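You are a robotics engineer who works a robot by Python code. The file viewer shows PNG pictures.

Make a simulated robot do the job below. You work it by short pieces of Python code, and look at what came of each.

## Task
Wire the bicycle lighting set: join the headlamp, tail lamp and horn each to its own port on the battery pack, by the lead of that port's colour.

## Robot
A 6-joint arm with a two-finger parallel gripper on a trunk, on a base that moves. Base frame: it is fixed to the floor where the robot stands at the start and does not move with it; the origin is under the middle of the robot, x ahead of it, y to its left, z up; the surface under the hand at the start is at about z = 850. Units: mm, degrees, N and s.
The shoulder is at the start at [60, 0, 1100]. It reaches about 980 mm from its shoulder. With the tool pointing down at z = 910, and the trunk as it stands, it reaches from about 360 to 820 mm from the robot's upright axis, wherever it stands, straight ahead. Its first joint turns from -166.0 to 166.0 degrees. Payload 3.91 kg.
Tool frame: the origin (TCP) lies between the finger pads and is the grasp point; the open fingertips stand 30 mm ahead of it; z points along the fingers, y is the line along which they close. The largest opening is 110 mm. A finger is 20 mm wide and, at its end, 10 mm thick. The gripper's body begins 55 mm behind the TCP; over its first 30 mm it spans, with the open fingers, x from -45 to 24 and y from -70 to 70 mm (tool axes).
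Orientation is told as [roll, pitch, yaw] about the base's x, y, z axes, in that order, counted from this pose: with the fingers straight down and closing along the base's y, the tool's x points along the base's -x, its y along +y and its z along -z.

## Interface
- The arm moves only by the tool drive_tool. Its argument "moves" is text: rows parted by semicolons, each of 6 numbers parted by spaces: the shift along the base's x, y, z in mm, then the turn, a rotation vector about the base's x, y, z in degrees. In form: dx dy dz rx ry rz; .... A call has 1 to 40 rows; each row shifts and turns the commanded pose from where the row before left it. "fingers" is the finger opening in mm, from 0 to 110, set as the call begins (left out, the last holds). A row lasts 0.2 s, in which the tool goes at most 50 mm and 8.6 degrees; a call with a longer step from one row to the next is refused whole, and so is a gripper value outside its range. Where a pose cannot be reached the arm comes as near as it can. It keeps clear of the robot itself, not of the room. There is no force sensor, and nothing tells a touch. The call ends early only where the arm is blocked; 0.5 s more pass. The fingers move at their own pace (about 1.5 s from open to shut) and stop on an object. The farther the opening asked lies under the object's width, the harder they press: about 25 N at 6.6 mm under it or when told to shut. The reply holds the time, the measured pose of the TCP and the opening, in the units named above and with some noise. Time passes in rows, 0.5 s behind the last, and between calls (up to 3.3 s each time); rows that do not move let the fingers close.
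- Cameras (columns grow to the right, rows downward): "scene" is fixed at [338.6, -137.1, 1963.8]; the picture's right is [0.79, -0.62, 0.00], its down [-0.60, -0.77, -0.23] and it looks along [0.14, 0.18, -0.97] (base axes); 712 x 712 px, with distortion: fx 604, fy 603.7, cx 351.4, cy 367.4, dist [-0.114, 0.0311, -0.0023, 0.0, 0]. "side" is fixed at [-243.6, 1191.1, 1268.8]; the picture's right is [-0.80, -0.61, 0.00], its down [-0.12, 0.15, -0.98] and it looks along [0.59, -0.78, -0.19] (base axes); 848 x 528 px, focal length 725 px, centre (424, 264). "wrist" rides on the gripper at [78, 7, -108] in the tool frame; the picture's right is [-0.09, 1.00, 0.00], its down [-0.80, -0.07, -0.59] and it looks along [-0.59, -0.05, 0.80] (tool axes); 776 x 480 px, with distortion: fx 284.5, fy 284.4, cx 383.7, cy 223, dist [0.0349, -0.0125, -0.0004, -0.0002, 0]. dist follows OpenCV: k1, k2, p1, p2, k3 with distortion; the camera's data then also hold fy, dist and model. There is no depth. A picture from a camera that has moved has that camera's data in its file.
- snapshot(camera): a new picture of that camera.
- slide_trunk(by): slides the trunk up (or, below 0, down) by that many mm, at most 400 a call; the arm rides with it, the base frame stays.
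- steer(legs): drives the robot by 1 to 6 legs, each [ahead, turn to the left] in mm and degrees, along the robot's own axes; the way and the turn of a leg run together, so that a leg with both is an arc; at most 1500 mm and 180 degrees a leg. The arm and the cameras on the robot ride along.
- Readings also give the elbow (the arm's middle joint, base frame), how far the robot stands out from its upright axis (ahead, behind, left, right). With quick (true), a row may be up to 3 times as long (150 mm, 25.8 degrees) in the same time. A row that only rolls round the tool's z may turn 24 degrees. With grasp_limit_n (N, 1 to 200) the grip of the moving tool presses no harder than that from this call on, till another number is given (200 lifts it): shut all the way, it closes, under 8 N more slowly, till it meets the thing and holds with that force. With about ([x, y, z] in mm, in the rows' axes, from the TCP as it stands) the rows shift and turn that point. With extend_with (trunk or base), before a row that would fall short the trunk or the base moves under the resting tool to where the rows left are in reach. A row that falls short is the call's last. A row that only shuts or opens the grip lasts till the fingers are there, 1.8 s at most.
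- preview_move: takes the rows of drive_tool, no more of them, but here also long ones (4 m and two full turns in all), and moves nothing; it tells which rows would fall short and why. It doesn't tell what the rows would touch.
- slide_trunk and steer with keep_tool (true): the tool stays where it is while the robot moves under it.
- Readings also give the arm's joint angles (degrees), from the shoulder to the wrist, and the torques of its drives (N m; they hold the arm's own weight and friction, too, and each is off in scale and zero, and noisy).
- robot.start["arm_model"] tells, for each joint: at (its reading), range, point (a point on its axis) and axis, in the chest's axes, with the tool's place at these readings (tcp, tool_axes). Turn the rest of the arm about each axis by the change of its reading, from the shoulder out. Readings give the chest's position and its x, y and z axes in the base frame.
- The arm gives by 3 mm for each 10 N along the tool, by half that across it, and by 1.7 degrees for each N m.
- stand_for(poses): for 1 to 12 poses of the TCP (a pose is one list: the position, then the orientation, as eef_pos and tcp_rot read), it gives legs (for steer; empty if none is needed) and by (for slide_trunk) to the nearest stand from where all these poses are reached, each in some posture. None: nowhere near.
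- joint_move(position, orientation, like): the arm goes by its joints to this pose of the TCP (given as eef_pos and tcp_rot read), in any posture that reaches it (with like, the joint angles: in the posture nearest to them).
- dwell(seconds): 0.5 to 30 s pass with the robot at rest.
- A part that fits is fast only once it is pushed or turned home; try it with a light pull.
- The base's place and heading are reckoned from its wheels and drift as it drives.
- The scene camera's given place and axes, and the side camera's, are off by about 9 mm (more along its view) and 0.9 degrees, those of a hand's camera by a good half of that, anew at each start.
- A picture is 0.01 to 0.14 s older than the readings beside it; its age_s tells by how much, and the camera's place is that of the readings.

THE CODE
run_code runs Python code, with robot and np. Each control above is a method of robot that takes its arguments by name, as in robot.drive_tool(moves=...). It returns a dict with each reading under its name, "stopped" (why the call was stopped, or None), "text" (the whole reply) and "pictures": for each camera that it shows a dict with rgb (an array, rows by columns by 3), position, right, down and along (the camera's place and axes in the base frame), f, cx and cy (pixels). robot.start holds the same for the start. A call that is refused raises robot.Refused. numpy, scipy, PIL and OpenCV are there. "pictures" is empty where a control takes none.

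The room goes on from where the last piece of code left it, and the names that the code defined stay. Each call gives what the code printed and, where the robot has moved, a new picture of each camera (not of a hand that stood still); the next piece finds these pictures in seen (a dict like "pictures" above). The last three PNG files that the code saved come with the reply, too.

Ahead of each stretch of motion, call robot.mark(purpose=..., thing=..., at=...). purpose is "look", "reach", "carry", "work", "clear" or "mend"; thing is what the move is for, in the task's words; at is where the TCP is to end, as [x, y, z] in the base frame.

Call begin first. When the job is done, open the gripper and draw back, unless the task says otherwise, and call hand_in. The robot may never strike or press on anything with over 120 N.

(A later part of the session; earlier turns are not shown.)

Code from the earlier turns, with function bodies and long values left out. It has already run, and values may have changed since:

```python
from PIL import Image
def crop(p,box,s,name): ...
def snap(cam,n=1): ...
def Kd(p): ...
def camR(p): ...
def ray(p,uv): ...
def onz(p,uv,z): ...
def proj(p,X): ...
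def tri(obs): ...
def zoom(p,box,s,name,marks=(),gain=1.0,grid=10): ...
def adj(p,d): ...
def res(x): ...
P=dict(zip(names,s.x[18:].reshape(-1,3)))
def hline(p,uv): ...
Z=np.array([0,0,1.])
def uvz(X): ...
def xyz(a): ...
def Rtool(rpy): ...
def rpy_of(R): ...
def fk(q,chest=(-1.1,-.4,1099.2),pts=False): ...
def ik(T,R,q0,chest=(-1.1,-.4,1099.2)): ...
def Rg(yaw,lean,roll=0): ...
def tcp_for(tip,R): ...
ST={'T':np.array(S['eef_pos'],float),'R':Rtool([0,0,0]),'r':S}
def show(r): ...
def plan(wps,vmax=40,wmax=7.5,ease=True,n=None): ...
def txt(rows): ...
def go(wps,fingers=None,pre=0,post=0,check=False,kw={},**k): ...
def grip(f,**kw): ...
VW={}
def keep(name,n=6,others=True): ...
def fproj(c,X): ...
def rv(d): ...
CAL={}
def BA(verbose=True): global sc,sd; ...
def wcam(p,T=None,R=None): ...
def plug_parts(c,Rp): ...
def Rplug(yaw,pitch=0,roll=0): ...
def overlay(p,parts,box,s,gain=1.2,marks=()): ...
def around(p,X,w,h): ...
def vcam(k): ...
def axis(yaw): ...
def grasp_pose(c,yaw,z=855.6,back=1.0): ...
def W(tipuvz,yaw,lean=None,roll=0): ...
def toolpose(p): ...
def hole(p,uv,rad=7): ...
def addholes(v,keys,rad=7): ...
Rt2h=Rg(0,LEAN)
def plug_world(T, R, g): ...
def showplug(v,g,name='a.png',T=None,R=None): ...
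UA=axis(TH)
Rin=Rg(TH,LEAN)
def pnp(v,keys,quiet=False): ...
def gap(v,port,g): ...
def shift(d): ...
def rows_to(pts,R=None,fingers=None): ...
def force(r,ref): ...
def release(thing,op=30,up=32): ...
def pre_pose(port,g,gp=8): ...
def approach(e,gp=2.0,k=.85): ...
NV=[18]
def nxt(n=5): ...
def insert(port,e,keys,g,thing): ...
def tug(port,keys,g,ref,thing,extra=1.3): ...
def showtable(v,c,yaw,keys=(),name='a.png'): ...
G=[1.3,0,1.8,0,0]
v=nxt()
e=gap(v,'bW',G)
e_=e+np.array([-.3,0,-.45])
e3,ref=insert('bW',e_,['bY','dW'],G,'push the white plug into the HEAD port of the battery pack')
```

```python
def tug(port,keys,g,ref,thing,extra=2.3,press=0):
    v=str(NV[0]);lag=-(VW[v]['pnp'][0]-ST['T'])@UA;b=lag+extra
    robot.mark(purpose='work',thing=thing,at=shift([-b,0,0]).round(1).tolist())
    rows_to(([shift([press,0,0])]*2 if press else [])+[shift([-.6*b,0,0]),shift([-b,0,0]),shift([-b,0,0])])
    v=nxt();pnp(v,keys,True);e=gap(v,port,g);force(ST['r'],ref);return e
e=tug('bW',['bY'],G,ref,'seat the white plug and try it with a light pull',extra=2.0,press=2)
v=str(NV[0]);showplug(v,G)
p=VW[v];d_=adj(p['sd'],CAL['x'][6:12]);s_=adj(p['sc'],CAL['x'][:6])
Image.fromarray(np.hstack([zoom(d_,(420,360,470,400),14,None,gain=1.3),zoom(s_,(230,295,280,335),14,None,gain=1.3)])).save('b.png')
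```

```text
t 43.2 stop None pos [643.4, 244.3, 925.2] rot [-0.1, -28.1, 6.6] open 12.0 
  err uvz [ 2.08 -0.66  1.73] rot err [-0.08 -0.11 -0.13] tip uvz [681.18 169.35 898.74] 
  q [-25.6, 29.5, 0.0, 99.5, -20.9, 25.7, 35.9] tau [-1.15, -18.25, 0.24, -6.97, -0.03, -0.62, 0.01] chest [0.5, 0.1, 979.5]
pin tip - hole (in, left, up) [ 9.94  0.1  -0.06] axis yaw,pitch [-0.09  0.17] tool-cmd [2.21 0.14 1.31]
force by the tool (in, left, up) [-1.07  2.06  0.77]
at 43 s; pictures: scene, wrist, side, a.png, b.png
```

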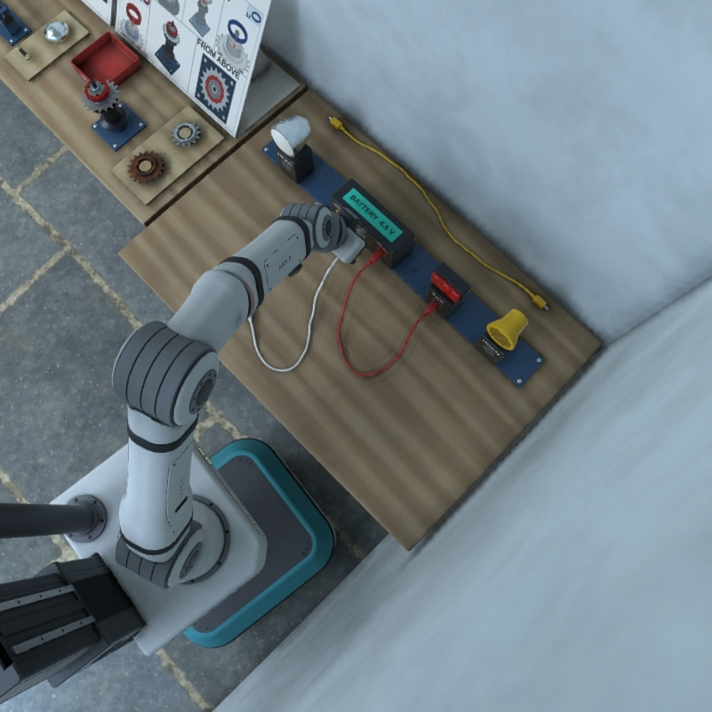

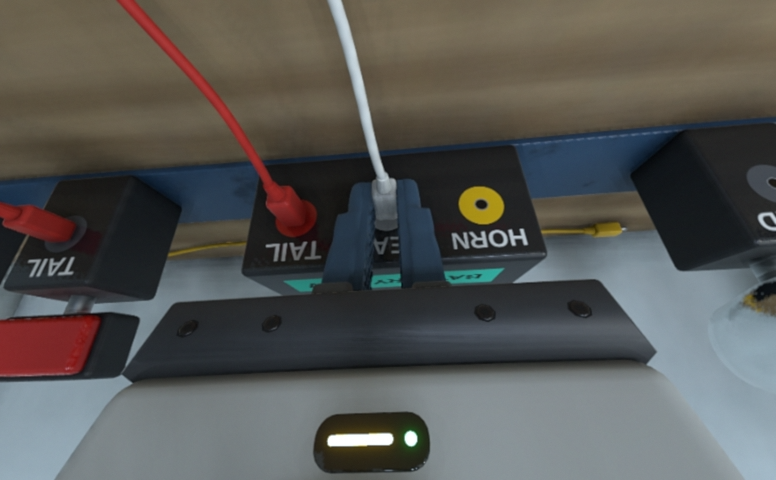

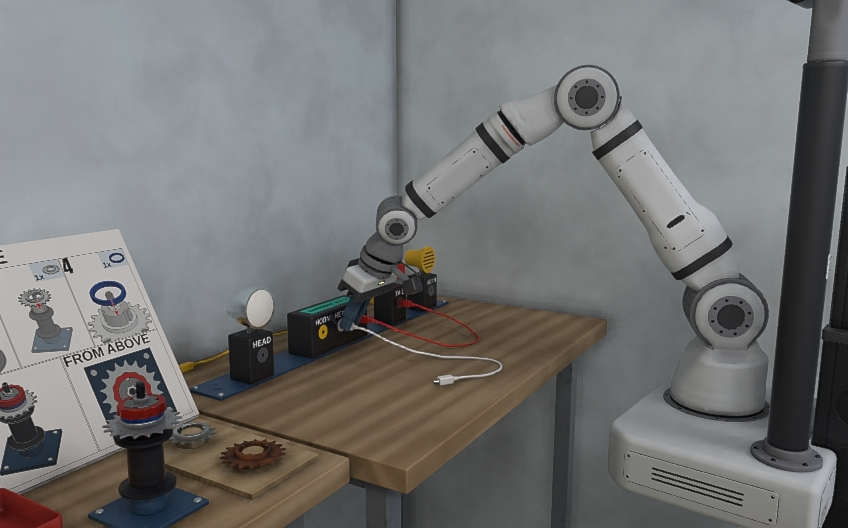

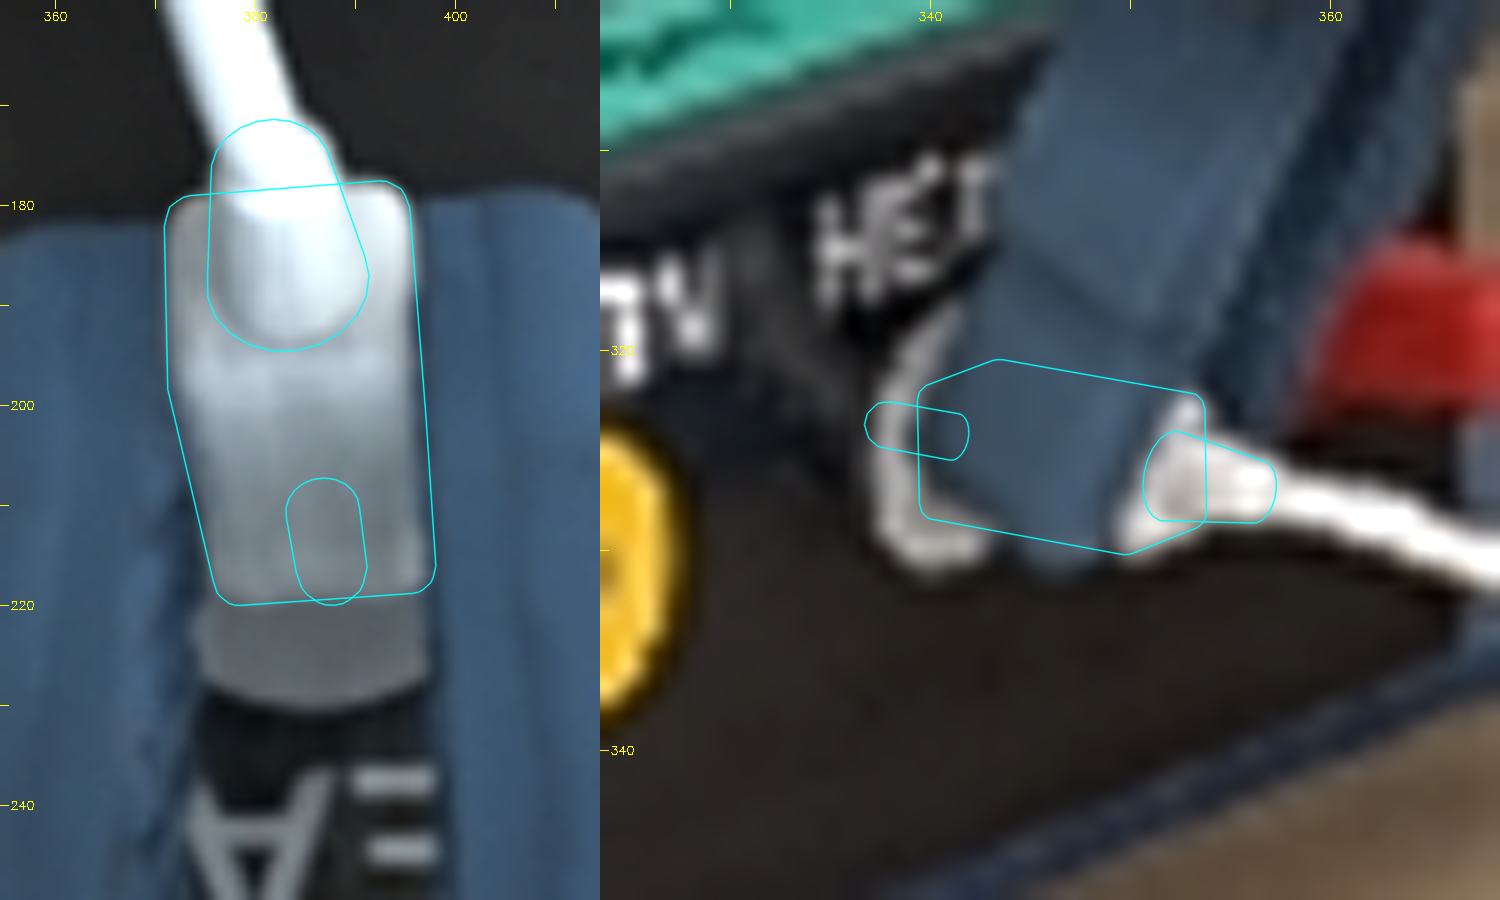

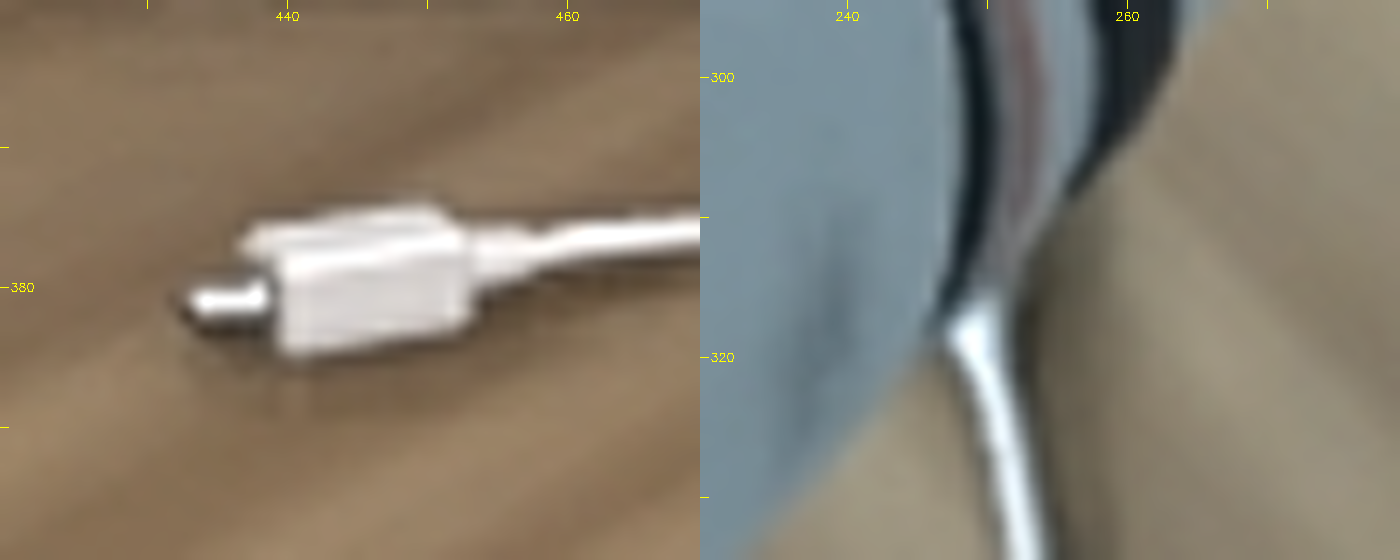

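```python
rows_to([shift([-1.2,0,0])])
v=nxt();pnp(v,['bY'],True);e=gap(v,'bW',G);F=force(ST['r'],ref);showplug(v,G)
c=onz(d_,(445.1,379.2),856.9);print(uvz(c))
c2=onz(s_,(249.3,319),856.9);print(uvz(c2))
Image.fromarray(np.vstack([np.hstack([overlay(k,plug_parts(c,Rplug(yaw))[:3],around(k,c,40,30),14) for k in (s_,d_)]) for yaw in (66,72)])).save('b.png')
```

```text
t 43.5 stop None pos [643.3, 244.3, 925.2] rot [-0.1, -28.2, 6.6] open 12.0 
  err uvz [ 3.18 -0.65  1.73] rot err [-0.06 -0.21 -0.13] tip uvz [681.13 169.36 898.76] 
  q [-25.7, 29.4, 0.0, 99.7, -21.2, 25.5, 36.3] tau [-2.14, -18.56, 0.58, -5.24, 0.39, 0.1, -0.08] chest [0.7, 0.2, 979.6]
pin tip - hole (in, left, up) [9.71 0.05 0.07] axis yaw,pitch [-0.1   0.25] tool-cmd [3.14 0.1  1.38]
force by the tool (in, left, up) [-6.33  2.61  1.43]
[442.23 222.69 856.9 ]
[430.27 207.26 856.9 ]
at 44 s; pictures: scene, wrist, side, a.png, b.png
```

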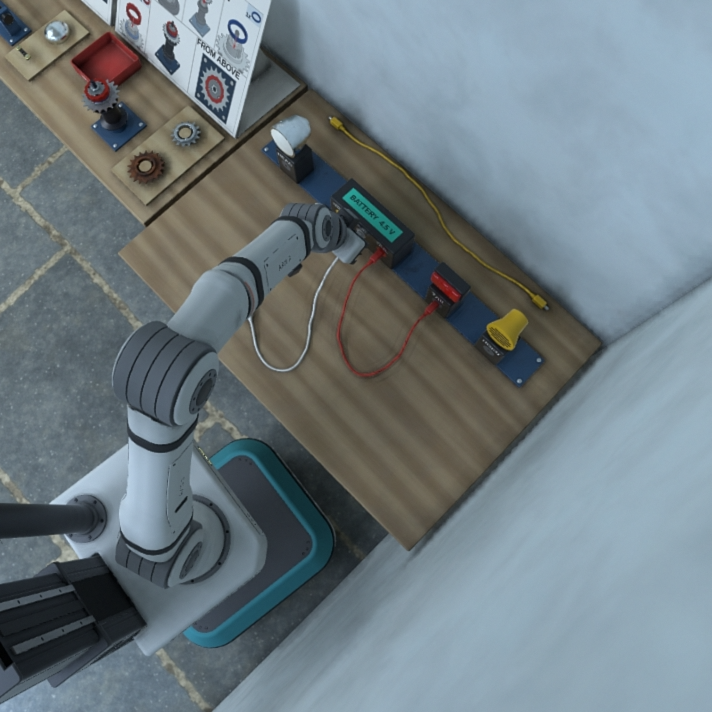

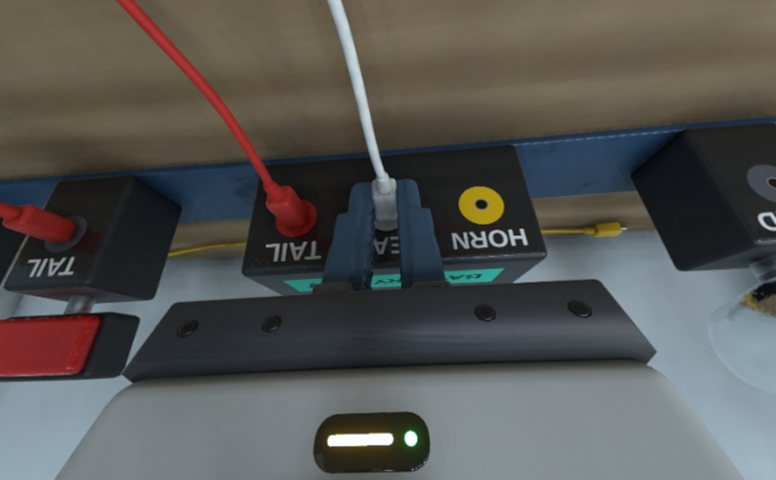

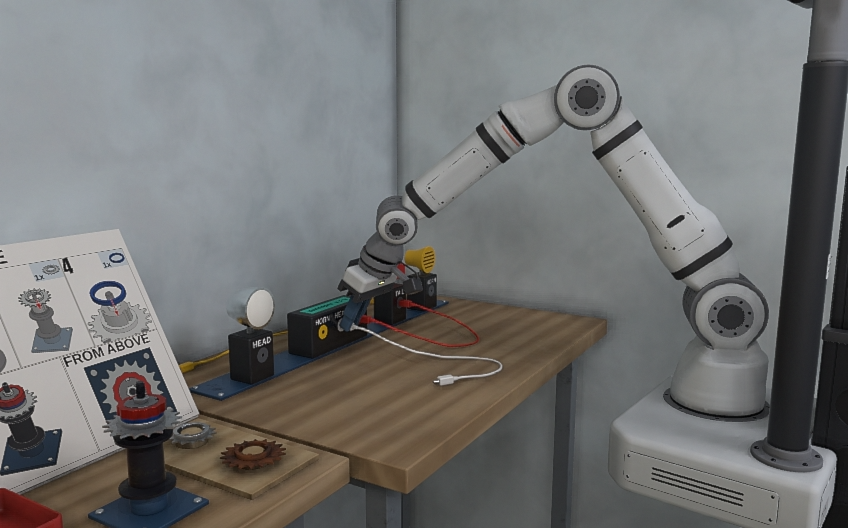

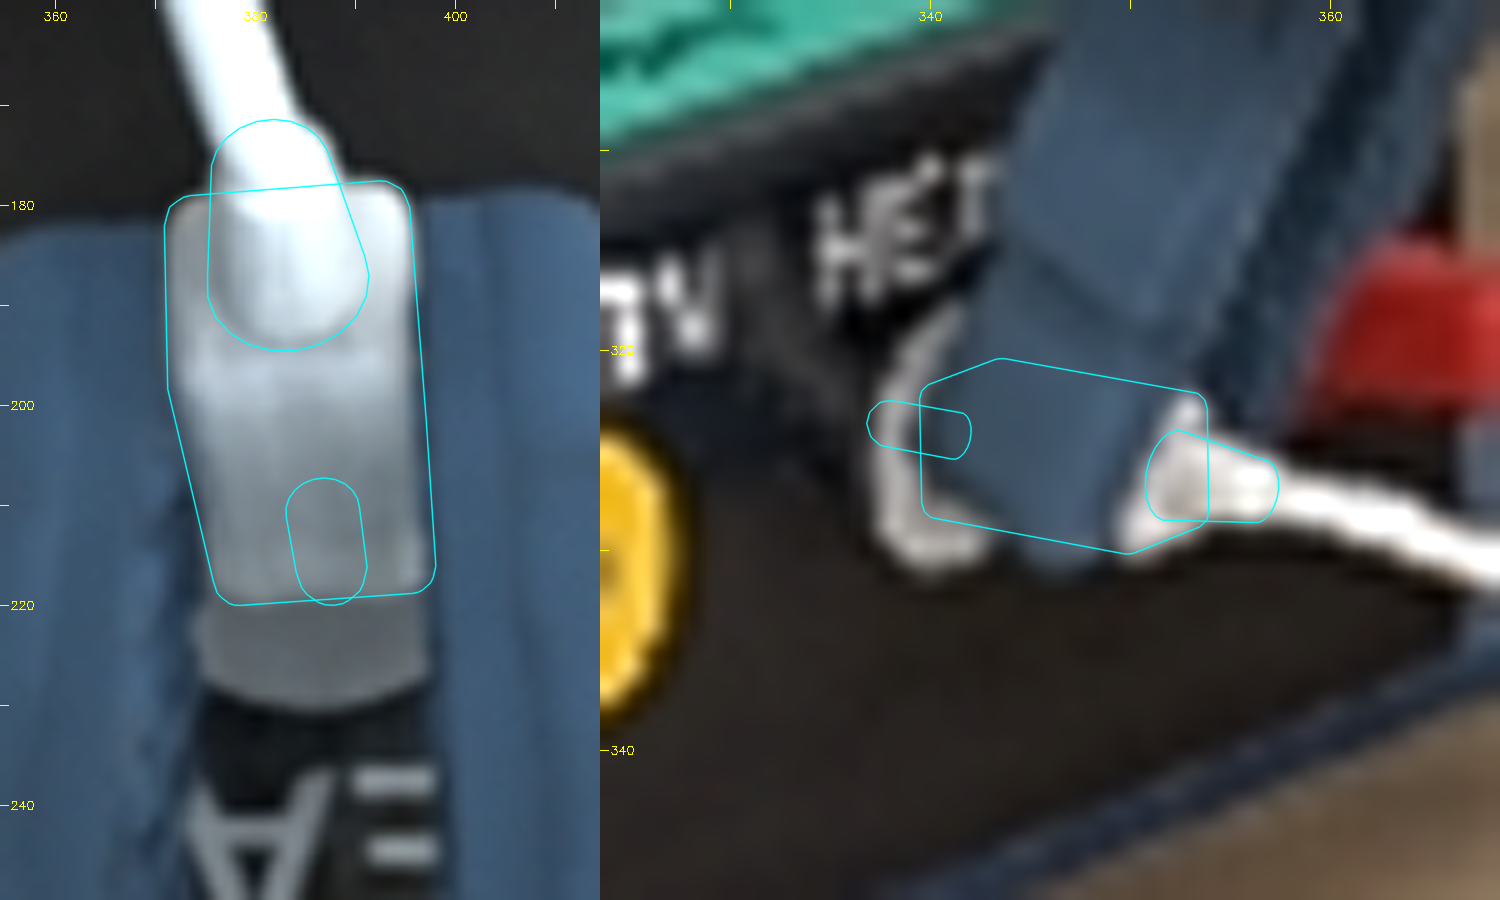

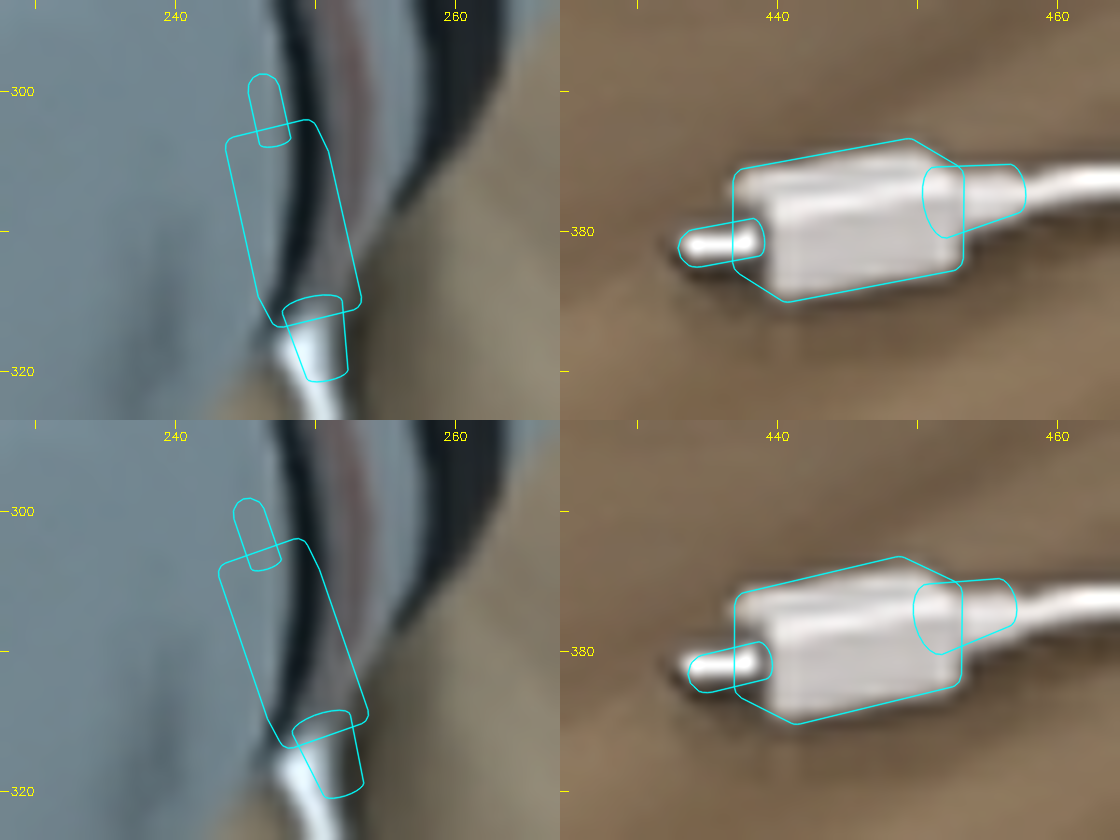

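```python
P['W1b']=c.copy();yawW=62
def trace(wps,T0=None,R0_=None,q=None,chest=None,**k):
    sv=(ST['T'],ST['R'])
    if T0 is not None: ST['T'],ST['R']=T0,R0_
    rows,PT,PR=plan(wps,**k);ST['T'],ST['R']=sv
    q=np.array(ST['r']['joint angles']) if q is None else q
    for T,R in zip(PT,PR.as_matrix()):
        q,er=ik(T,R,q,ST['r']['chest position'] if chest is None else chest);print(uvz(T+30*R[:,2]).round(),q.round(),er)
    return q
Tg,R=grasp_pose(P['W1b'],yawW);Tpre=Tg+30*Z-10*axis(yawW)
wp=[W((560,205,940),40),(Tpre,R)]
q=trace(wp+[(Tg,R)],ST['T']-32*ST['R'][:,2],ST['R'])
Tp,_=pre_pose('dW',[1,0,.5],9)
print();q=trace([W((455,240,885),60),W((580,350,912),22),(Tp-16*UA,Rin),(Tp,Rin)],Tg,R,q)
```

```text
[663. 170. 925.] [-26.  25.   0. 102. -20.  28.  35.] 0.0
[657. 174. 929.] [-26.  24.   0. 103. -17.  27.  30.] 0.0
[643. 182. 934.] [-26.  22.   0. 105. -12.  26.  21.] 0.0
[624. 189. 938.] [-27.  20.   0. 108.  -5.  24.   9.] 0.0
[602. 196. 939.] [-27.  18.   0. 111.   2.  23.  -4.] 0.0
[578. 202. 940.] [-27.  15.   0. 115.  10.  23. -17.] 0.0
[551. 206. 939.] [-27.  13.   0. 119.  18.  23. -30.] 0.0
[511. 209. 931.] [-28.   9.   0. 125.  26.  21. -42.] 0.0
[468. 212. 915.] [-29.   7.   0. 131.  36.  20. -56.] 0.0
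[440. 213. 895.] [-29.   7.   0. 136.  48.  19. -73.] 0.0
[437. 216. 872.] [-29.  10.   0. 137.  58.  17. -86.] 0.0
[442. 222. 856.] [-30.  13.   0. 136.  66.  16. -94.] 0.0

[442. 222. 856.] [-30.  13.   0. 136.  66.  16. -94.] 0.0
[448. 230. 872.] [-31.  11.   0. 134.  56.  17. -81.] 0.0
[462. 247. 889.] [-33.  11.   0. 131.  43.  16. -63.] 0.0
[482. 269. 898.] [-37.  13.   0. 126.  25.  15. -36.] 0.0
[505. 291. 904.] [-40.  16.   0. 121.   5.  15.  -7.] 0.0
[531. 314. 909.] [-42.  19.   0. 115. -10.  19.  16.] 0.0
[558. 335. 911.] [-44.  23.   0. 108. -19.  23.  32.] 0.0
[585. 353. 912.] [-45.  28.   0. 100. -24.  28.  43.] 0.0
[616. 372. 905.] [-46.  33.   0.  92. -27.  34.  52.] 0.0
[645. 380. 900.] [-46.  38.   0.  84. -28.  39.  58.] 0.0
[662. 380. 900.] [-45.  40.   0.  80. -27.  40.  56.] 0.0
at 44 s; pictures: none, as the robot has not moved
```

```python
release('white plug in the battery pack')
robot.mark(purpose='reach',thing='white lead, second plug',at=Tg.round(1).tolist())
go(wp,vmax=42)
v=nxt();showtable(v,P['W1b'],yawW,['dW'])
```

```text
t 45.2 stop None pos [625.2, 241.2, 953.4] rot [0.3, -28.0, 6.4] open 29.8 
  err uvz [-0.13 -1.63  1.68] rot err [ 0.26  0.03 -0.15] tip uvz [662.7  168.5  926.91] 
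  q [-26.1, 25.3, 0.0, 101.7, -19.2, 27.7, 34.6] tau [0.05, -17.1, 0.59, -6.59, -0.19, -0.51, 0.03] chest [0.4, 0.3, 979.6]
t 47.6 stop None pos [402.9, 249.1, 913.4] rot [-0.3, -27.8, 62.1] open 29.8 
  err uvz [ 0.66 -0.47  1.31] rot err [-0.3  -0.14 -0.04] tip uvz [436.71 213.01 886.86] 
  q [-28.9, 7.7, 0.0, 136.2, 51.2, 18.9, -79.6] tau [0.73, -10.17, 0.44, -5.54, 0.14, -0.02, 0.06] chest [0.2, 0.3, 979.6]
plug from tip [ 11.34   0.46 -30.15] tool-cmd [ 0.08 -0.34  1.5 ]
at 48 s; pictures: scene, wrist, side, a.png
```

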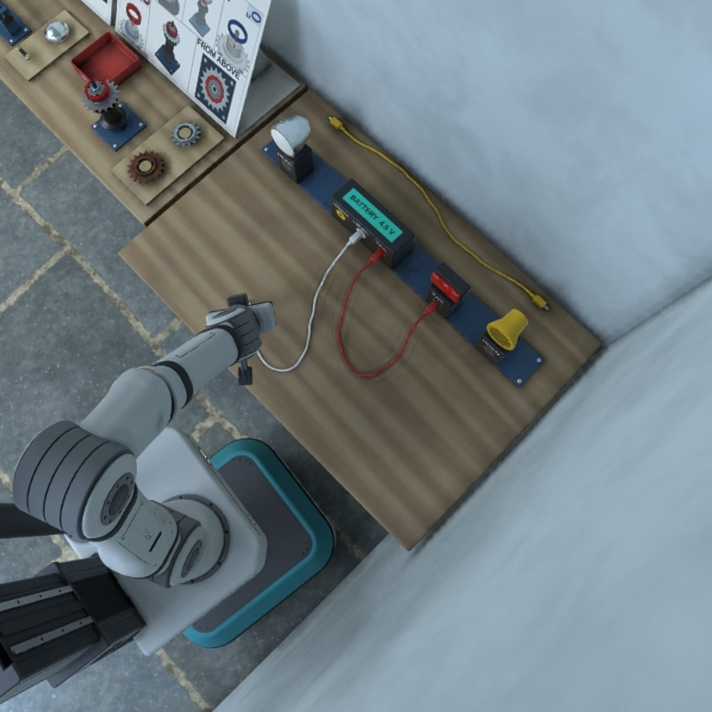

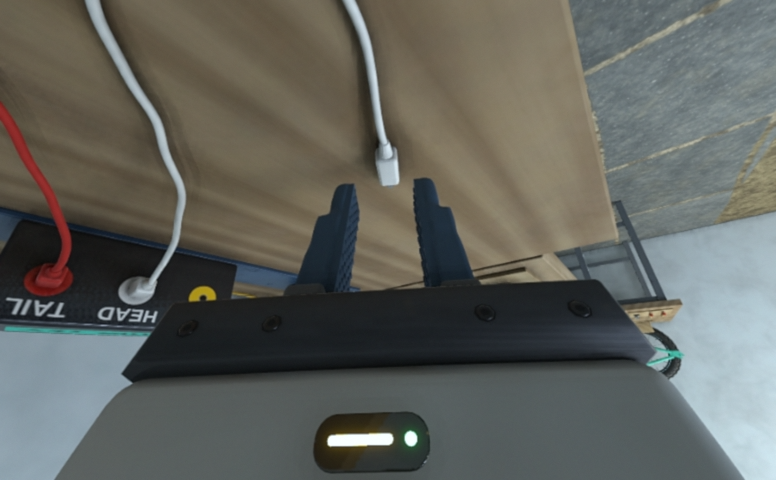

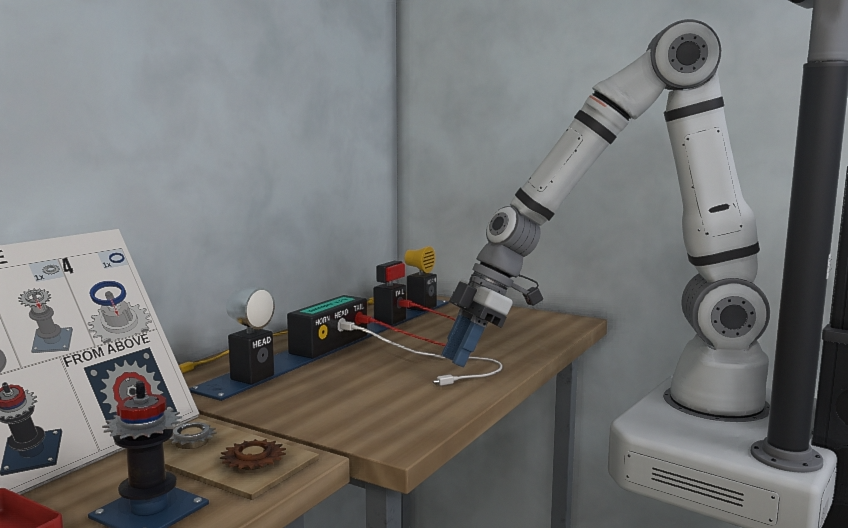

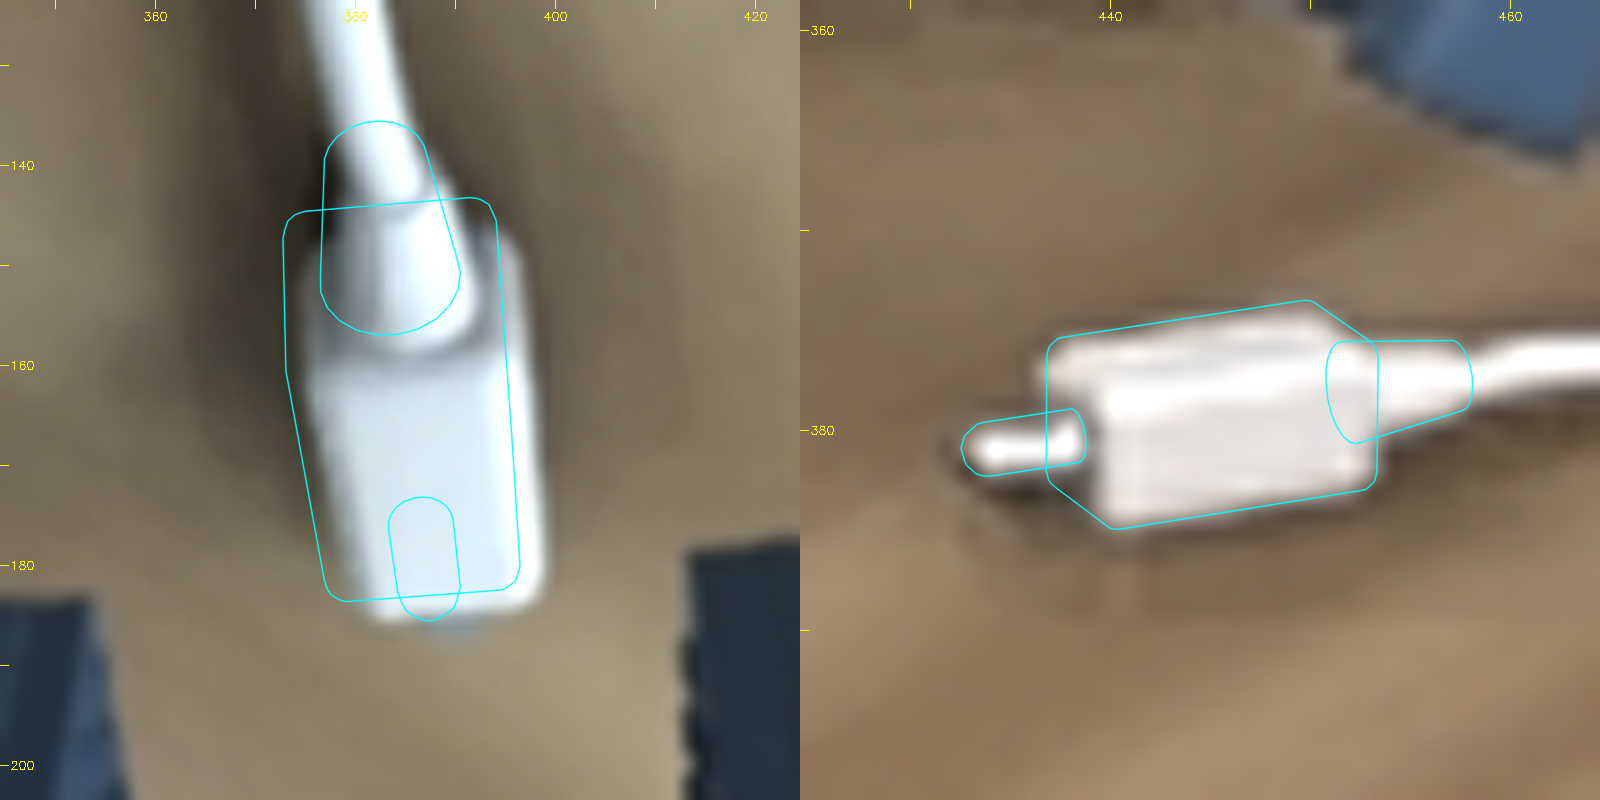

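```python
yawW=62.5;c=P['W1b']+1.8*axis(yawW)+1.4*axis(yawW+90)
Tg,R=grasp_pose(c,yawW,z=855.5,back=1.0)
go([(Tg,R)],fingers=26,vmax=18)
v=nxt();showtable(v,c,yawW)
```

```text
t 48.7 stop None pos [406.5, 257.7, 883.0] rot [-0.1, -27.8, 62.5] open 26.1 
  err uvz [-0.41 -2.77  1.01] rot err [-0.22  0.01 -0.05] tip uvz [441.1  221.26 856.46] 
  q [-30.1, 12.7, 0.0, 136.3, 65.0, 15.8, -93.4] tau [0.36, -11.65, 0.51, -4.65, 0.14, 0.06, 0.01] chest [0.1, 0.2, 979.6]
plug from tip [ 3.41 -0.48  0.36] tool-cmd [-1.79 -1.63  1.08]
at 49 s; pictures: scene, wrist, side, a.png
```

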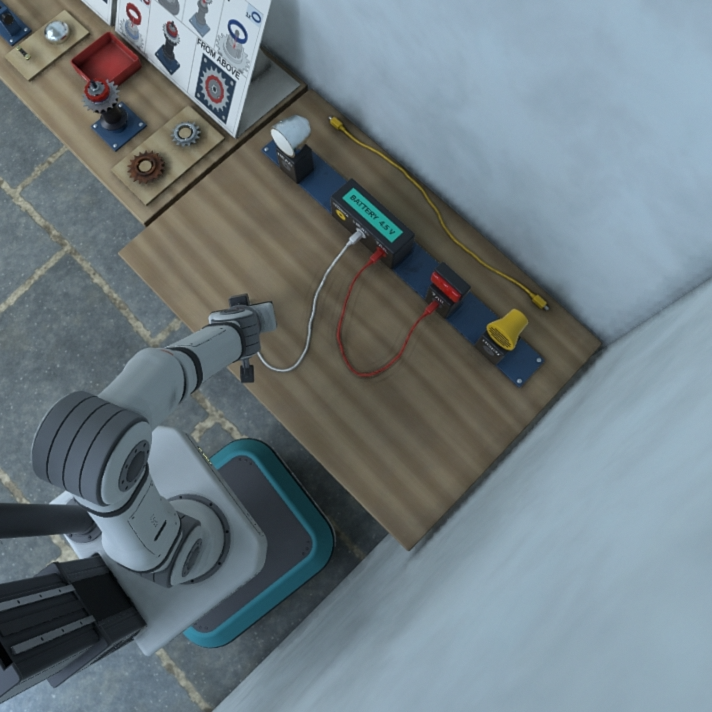

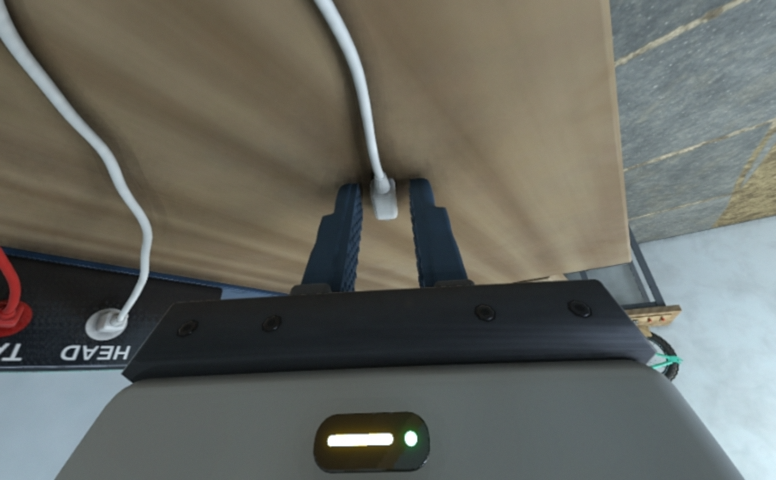

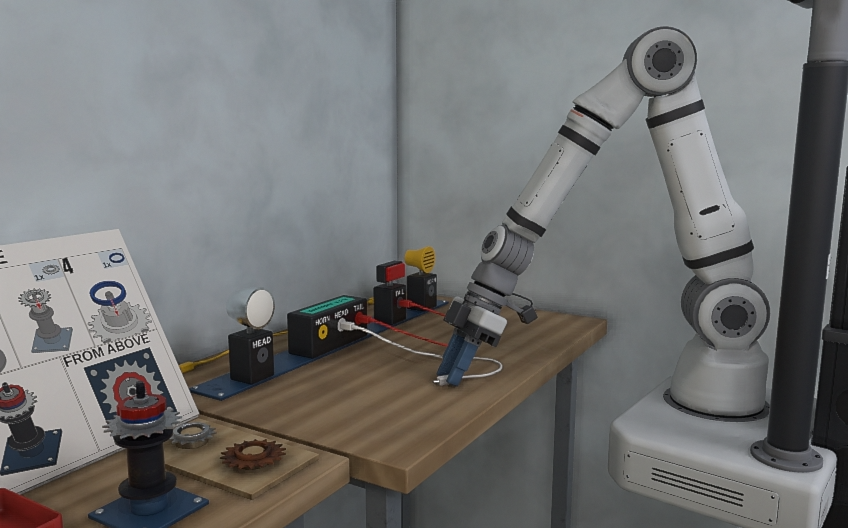

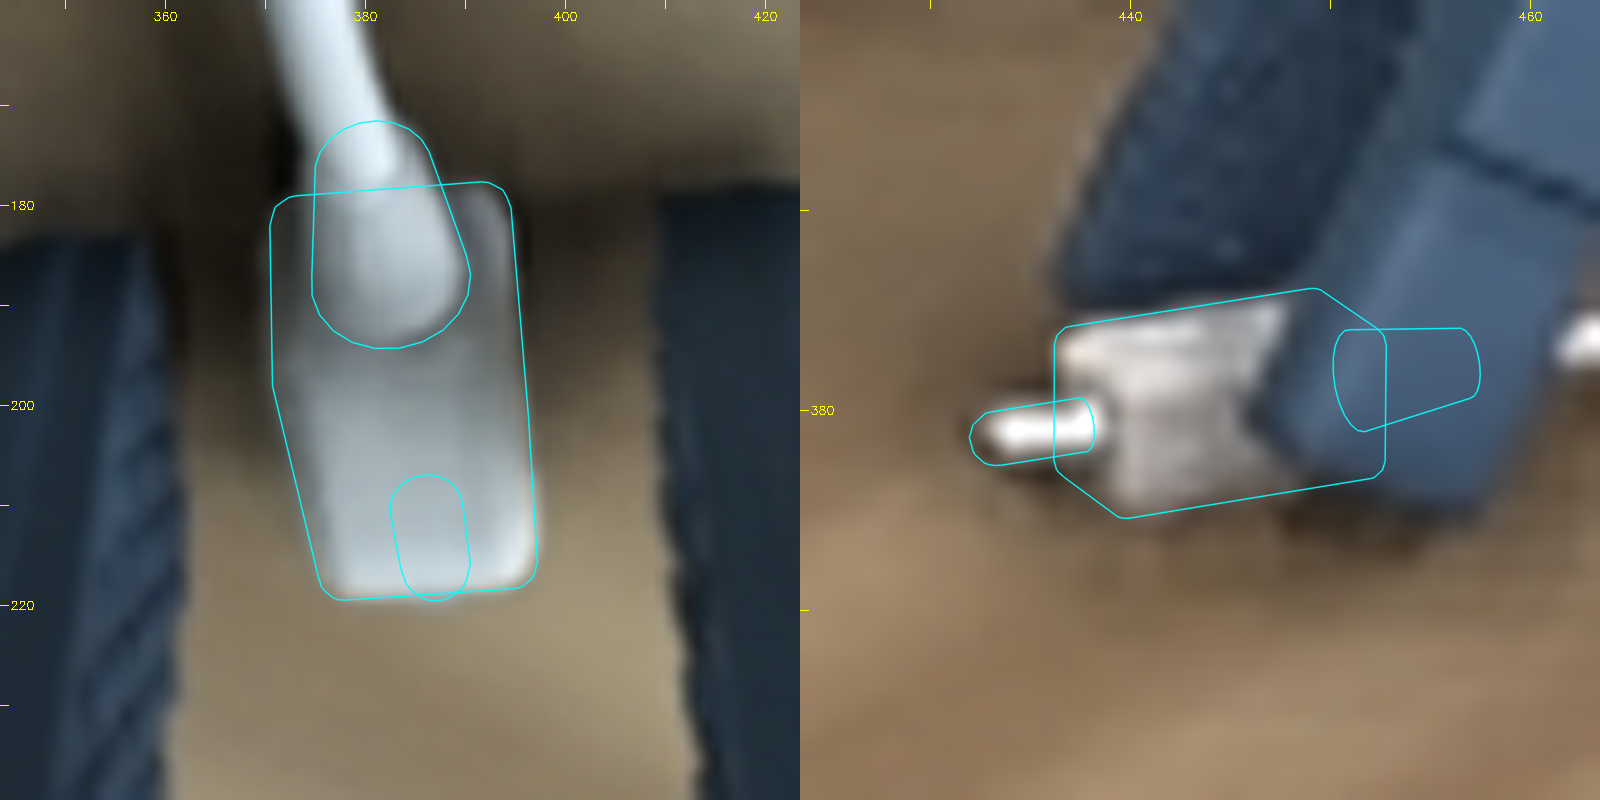

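```python
go([(ST['T']+1.2*axis(yawW),ST['R'])],fingers=0,n=1,post=2)
v=nxt(4);T_,R_=toolpose(VW[v]);g=(R_@Rt2h.T).T@(c-.4*axis(yawW)-T_-30*R_[:,2]);print(g)
G=[g[0],0,g[2],0,0];showplug(v,G,'b.png')
Tp,_=pre_pose('dW',G,9)
robot.mark(purpose='carry',thing='white lead, second plug, to the headlamp',at=Tp.round(1).tolist())
if ST['r']['opening']>10:
    go([W((455,240,885),60),W((580,350,912),22),(Tp-16*UA,Rin),(Tp,Rin)],vmax=32,post=1)
    v=nxt();pnp(v,['bY','dW']);e=gap(v,'dW',G);showplug(v,G)
```

```text
t 49.3 stop None pos [406.2, 260.3, 883.4] rot [-0.2, -27.8, 62.5] open 12.0 
  err uvz [-1.09 -1.15  1.41] rot err [-0.26 -0.06 -0.09] tip uvz [441.14 223.85 856.86] 
  q [-30.3, 12.7, 0.0, 136.1, 64.4, 15.8, -92.6] tau [0.47, -11.68, 0.67, -5.06, 0.2, 0.03, 0.01] chest [0.1, 0.3, 979.6]
[ 0.23 -1.11  0.5 ]
t 52.0 stop None pos [599.0, 451.2, 927.4] rot [0.0, -28.0, 6.9] open 11.9 
  err uvz [-2.2  -0.11  1.19] rot err [-0.    0.    0.21] tip uvz [660.6  380.09 900.91] 
  q [-44.8, 39.9, 0.0, 80.4, -26.5, 40.0, 55.4] tau [0.11, -22.39, 0.54, -7.2, -0.36, -0.39, 0.04] chest [0.1, 0.4, 979.6]
pnp ['bY', 'dW'] corr [-0.89  0.83 -0.37 -0.02  0.02 -0.02] res [-0.04  0.01  0.09 -0.05]
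pin tip - hole (in, left, up) [-12.04   0.9    0.89] axis yaw,pitch [0.23 0.03] tool-cmd [-3.05  0.75  0.88]
at 52 s; pictures: scene, wrist, side, b.png, a.png
```

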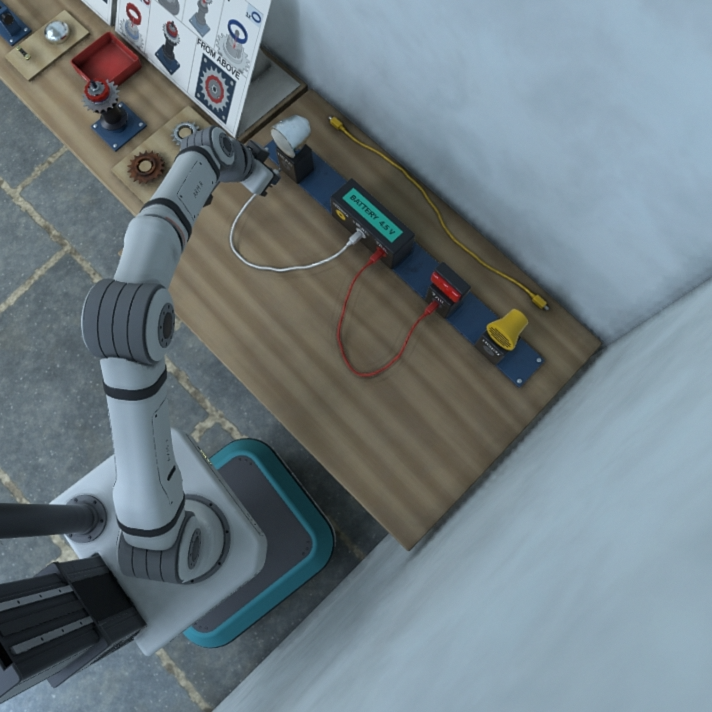

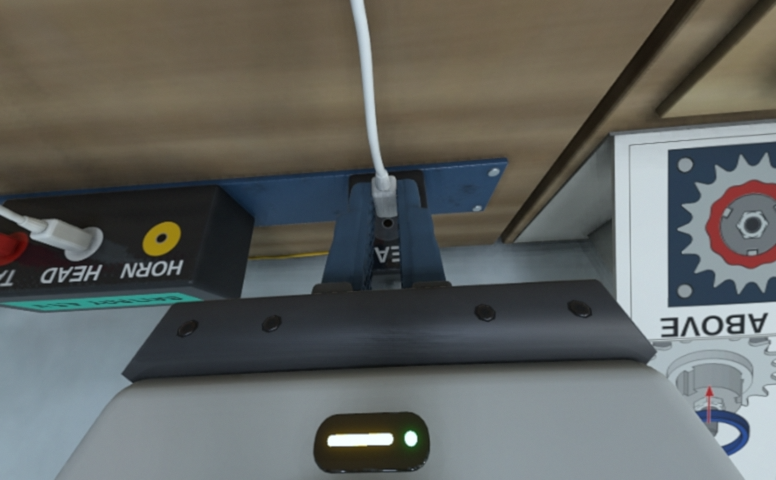

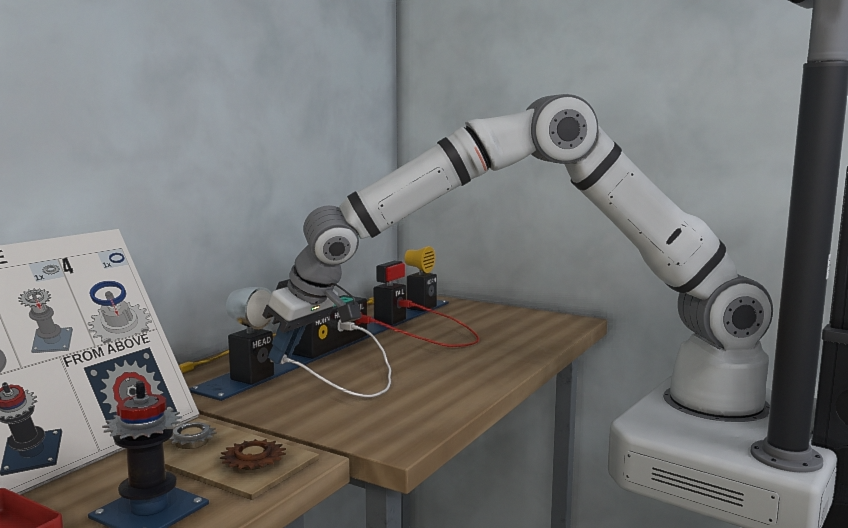

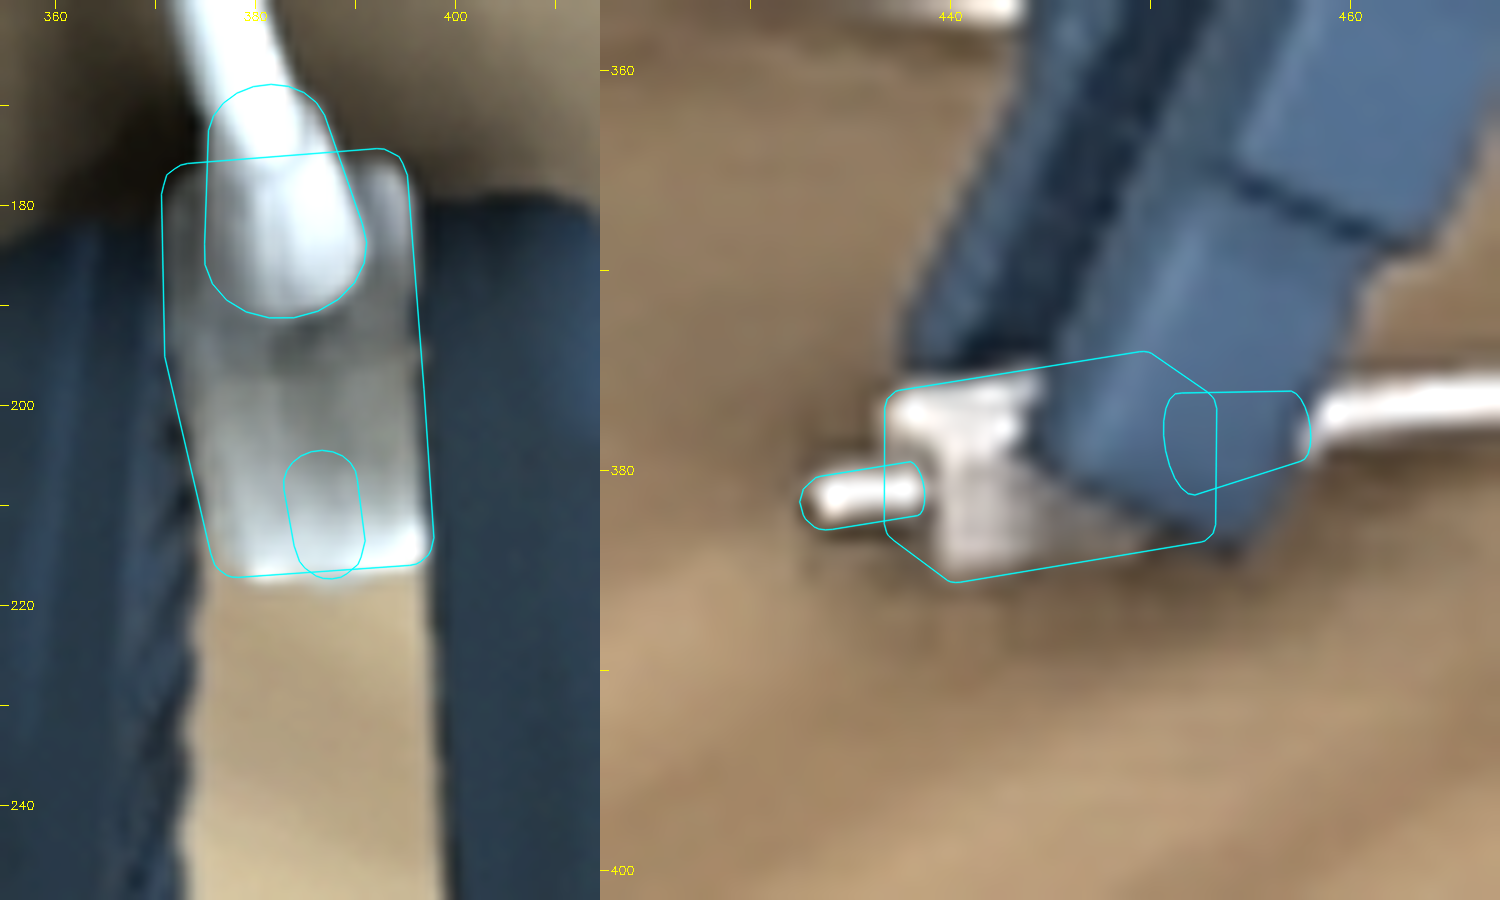

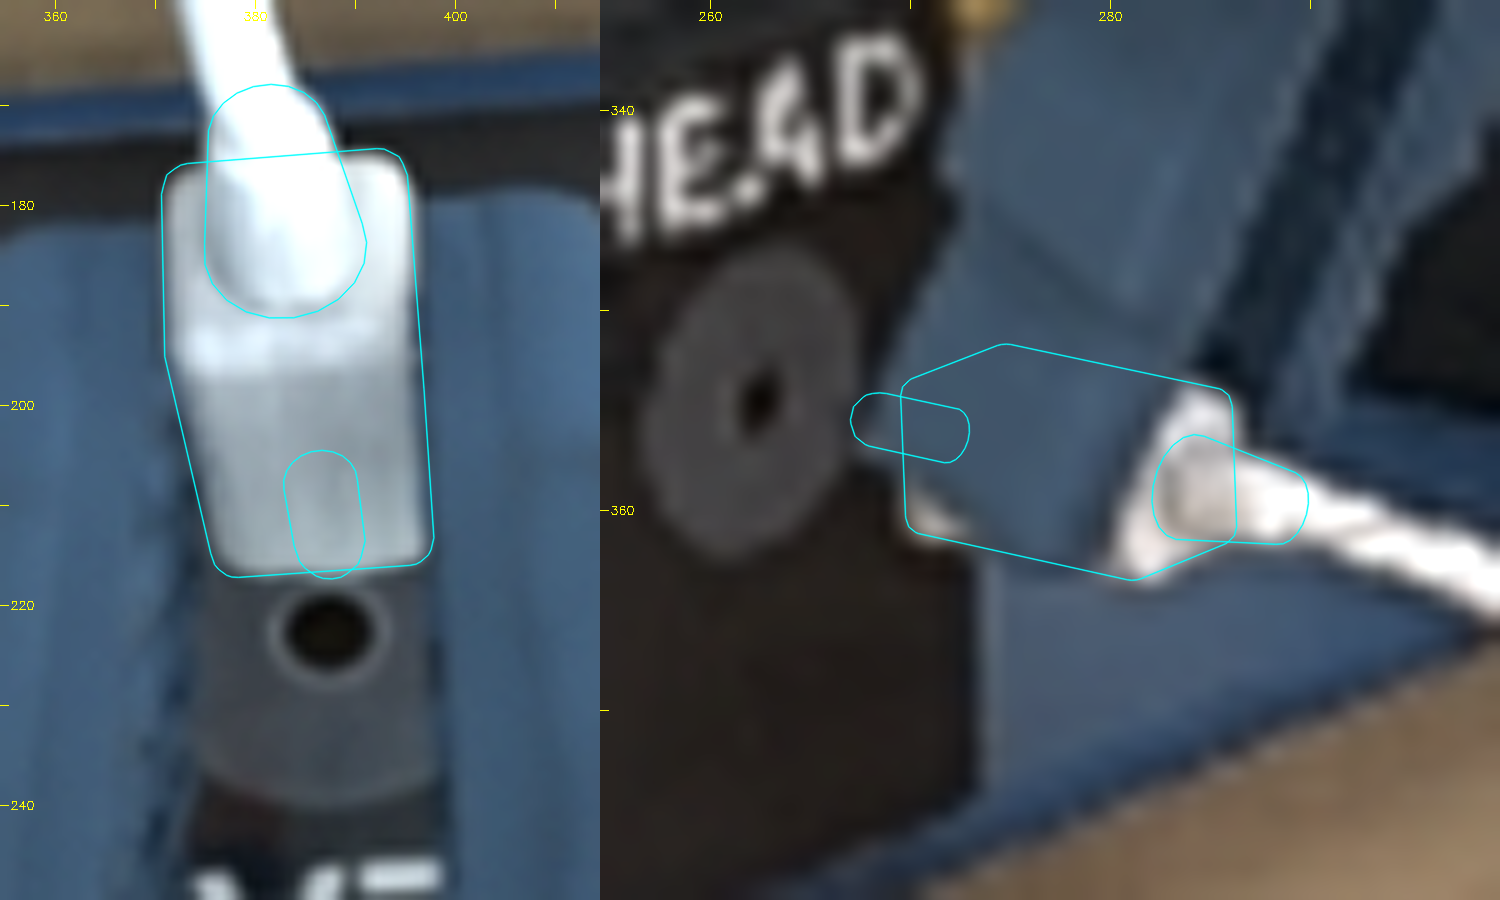

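```python
G=[.7,0,.5,0,0];e=gap(v,'dW',G)
approach(e,gp=3.8,k=.6)
v=nxt();pnp(v,['bY']);e=gap(v,'dW',G);showplug(v,G)
```

```text
pin tip - hole (in, left, up) [-11.57   0.9    0.89] axis yaw,pitch [0.23 0.03] tool-cmd [-3.05  0.75  0.88]
t 52.8 stop None pos [606.6, 450.8, 926.4] rot [0.1, -28.0, 7.0] open 11.9 
  err uvz [-2.46 -0.85  0.82] rot err [0.09 0.01 0.36] tip uvz [668.1  378.9  899.91] 
  q [-44.2, 40.7, 0.0, 78.9, -25.9, 40.4, 54.1] tau [0.4, -22.11, 0.62, -7.35, -0.38, -0.34, 0.05] chest [0.3, 0.4, 979.6]
pnp ['bY'] corr [ 0.23  0.35 -0.1   0.01 -0.    0.03] res [0.02 0.  ]
pin tip - hole (in, left, up) [-2.68 -1.19  0.47] axis yaw,pitch [0.4  0.02] tool-cmd [-1.92 -0.96  1.08]
at 53 s; pictures: scene, wrist, side, a.png
```

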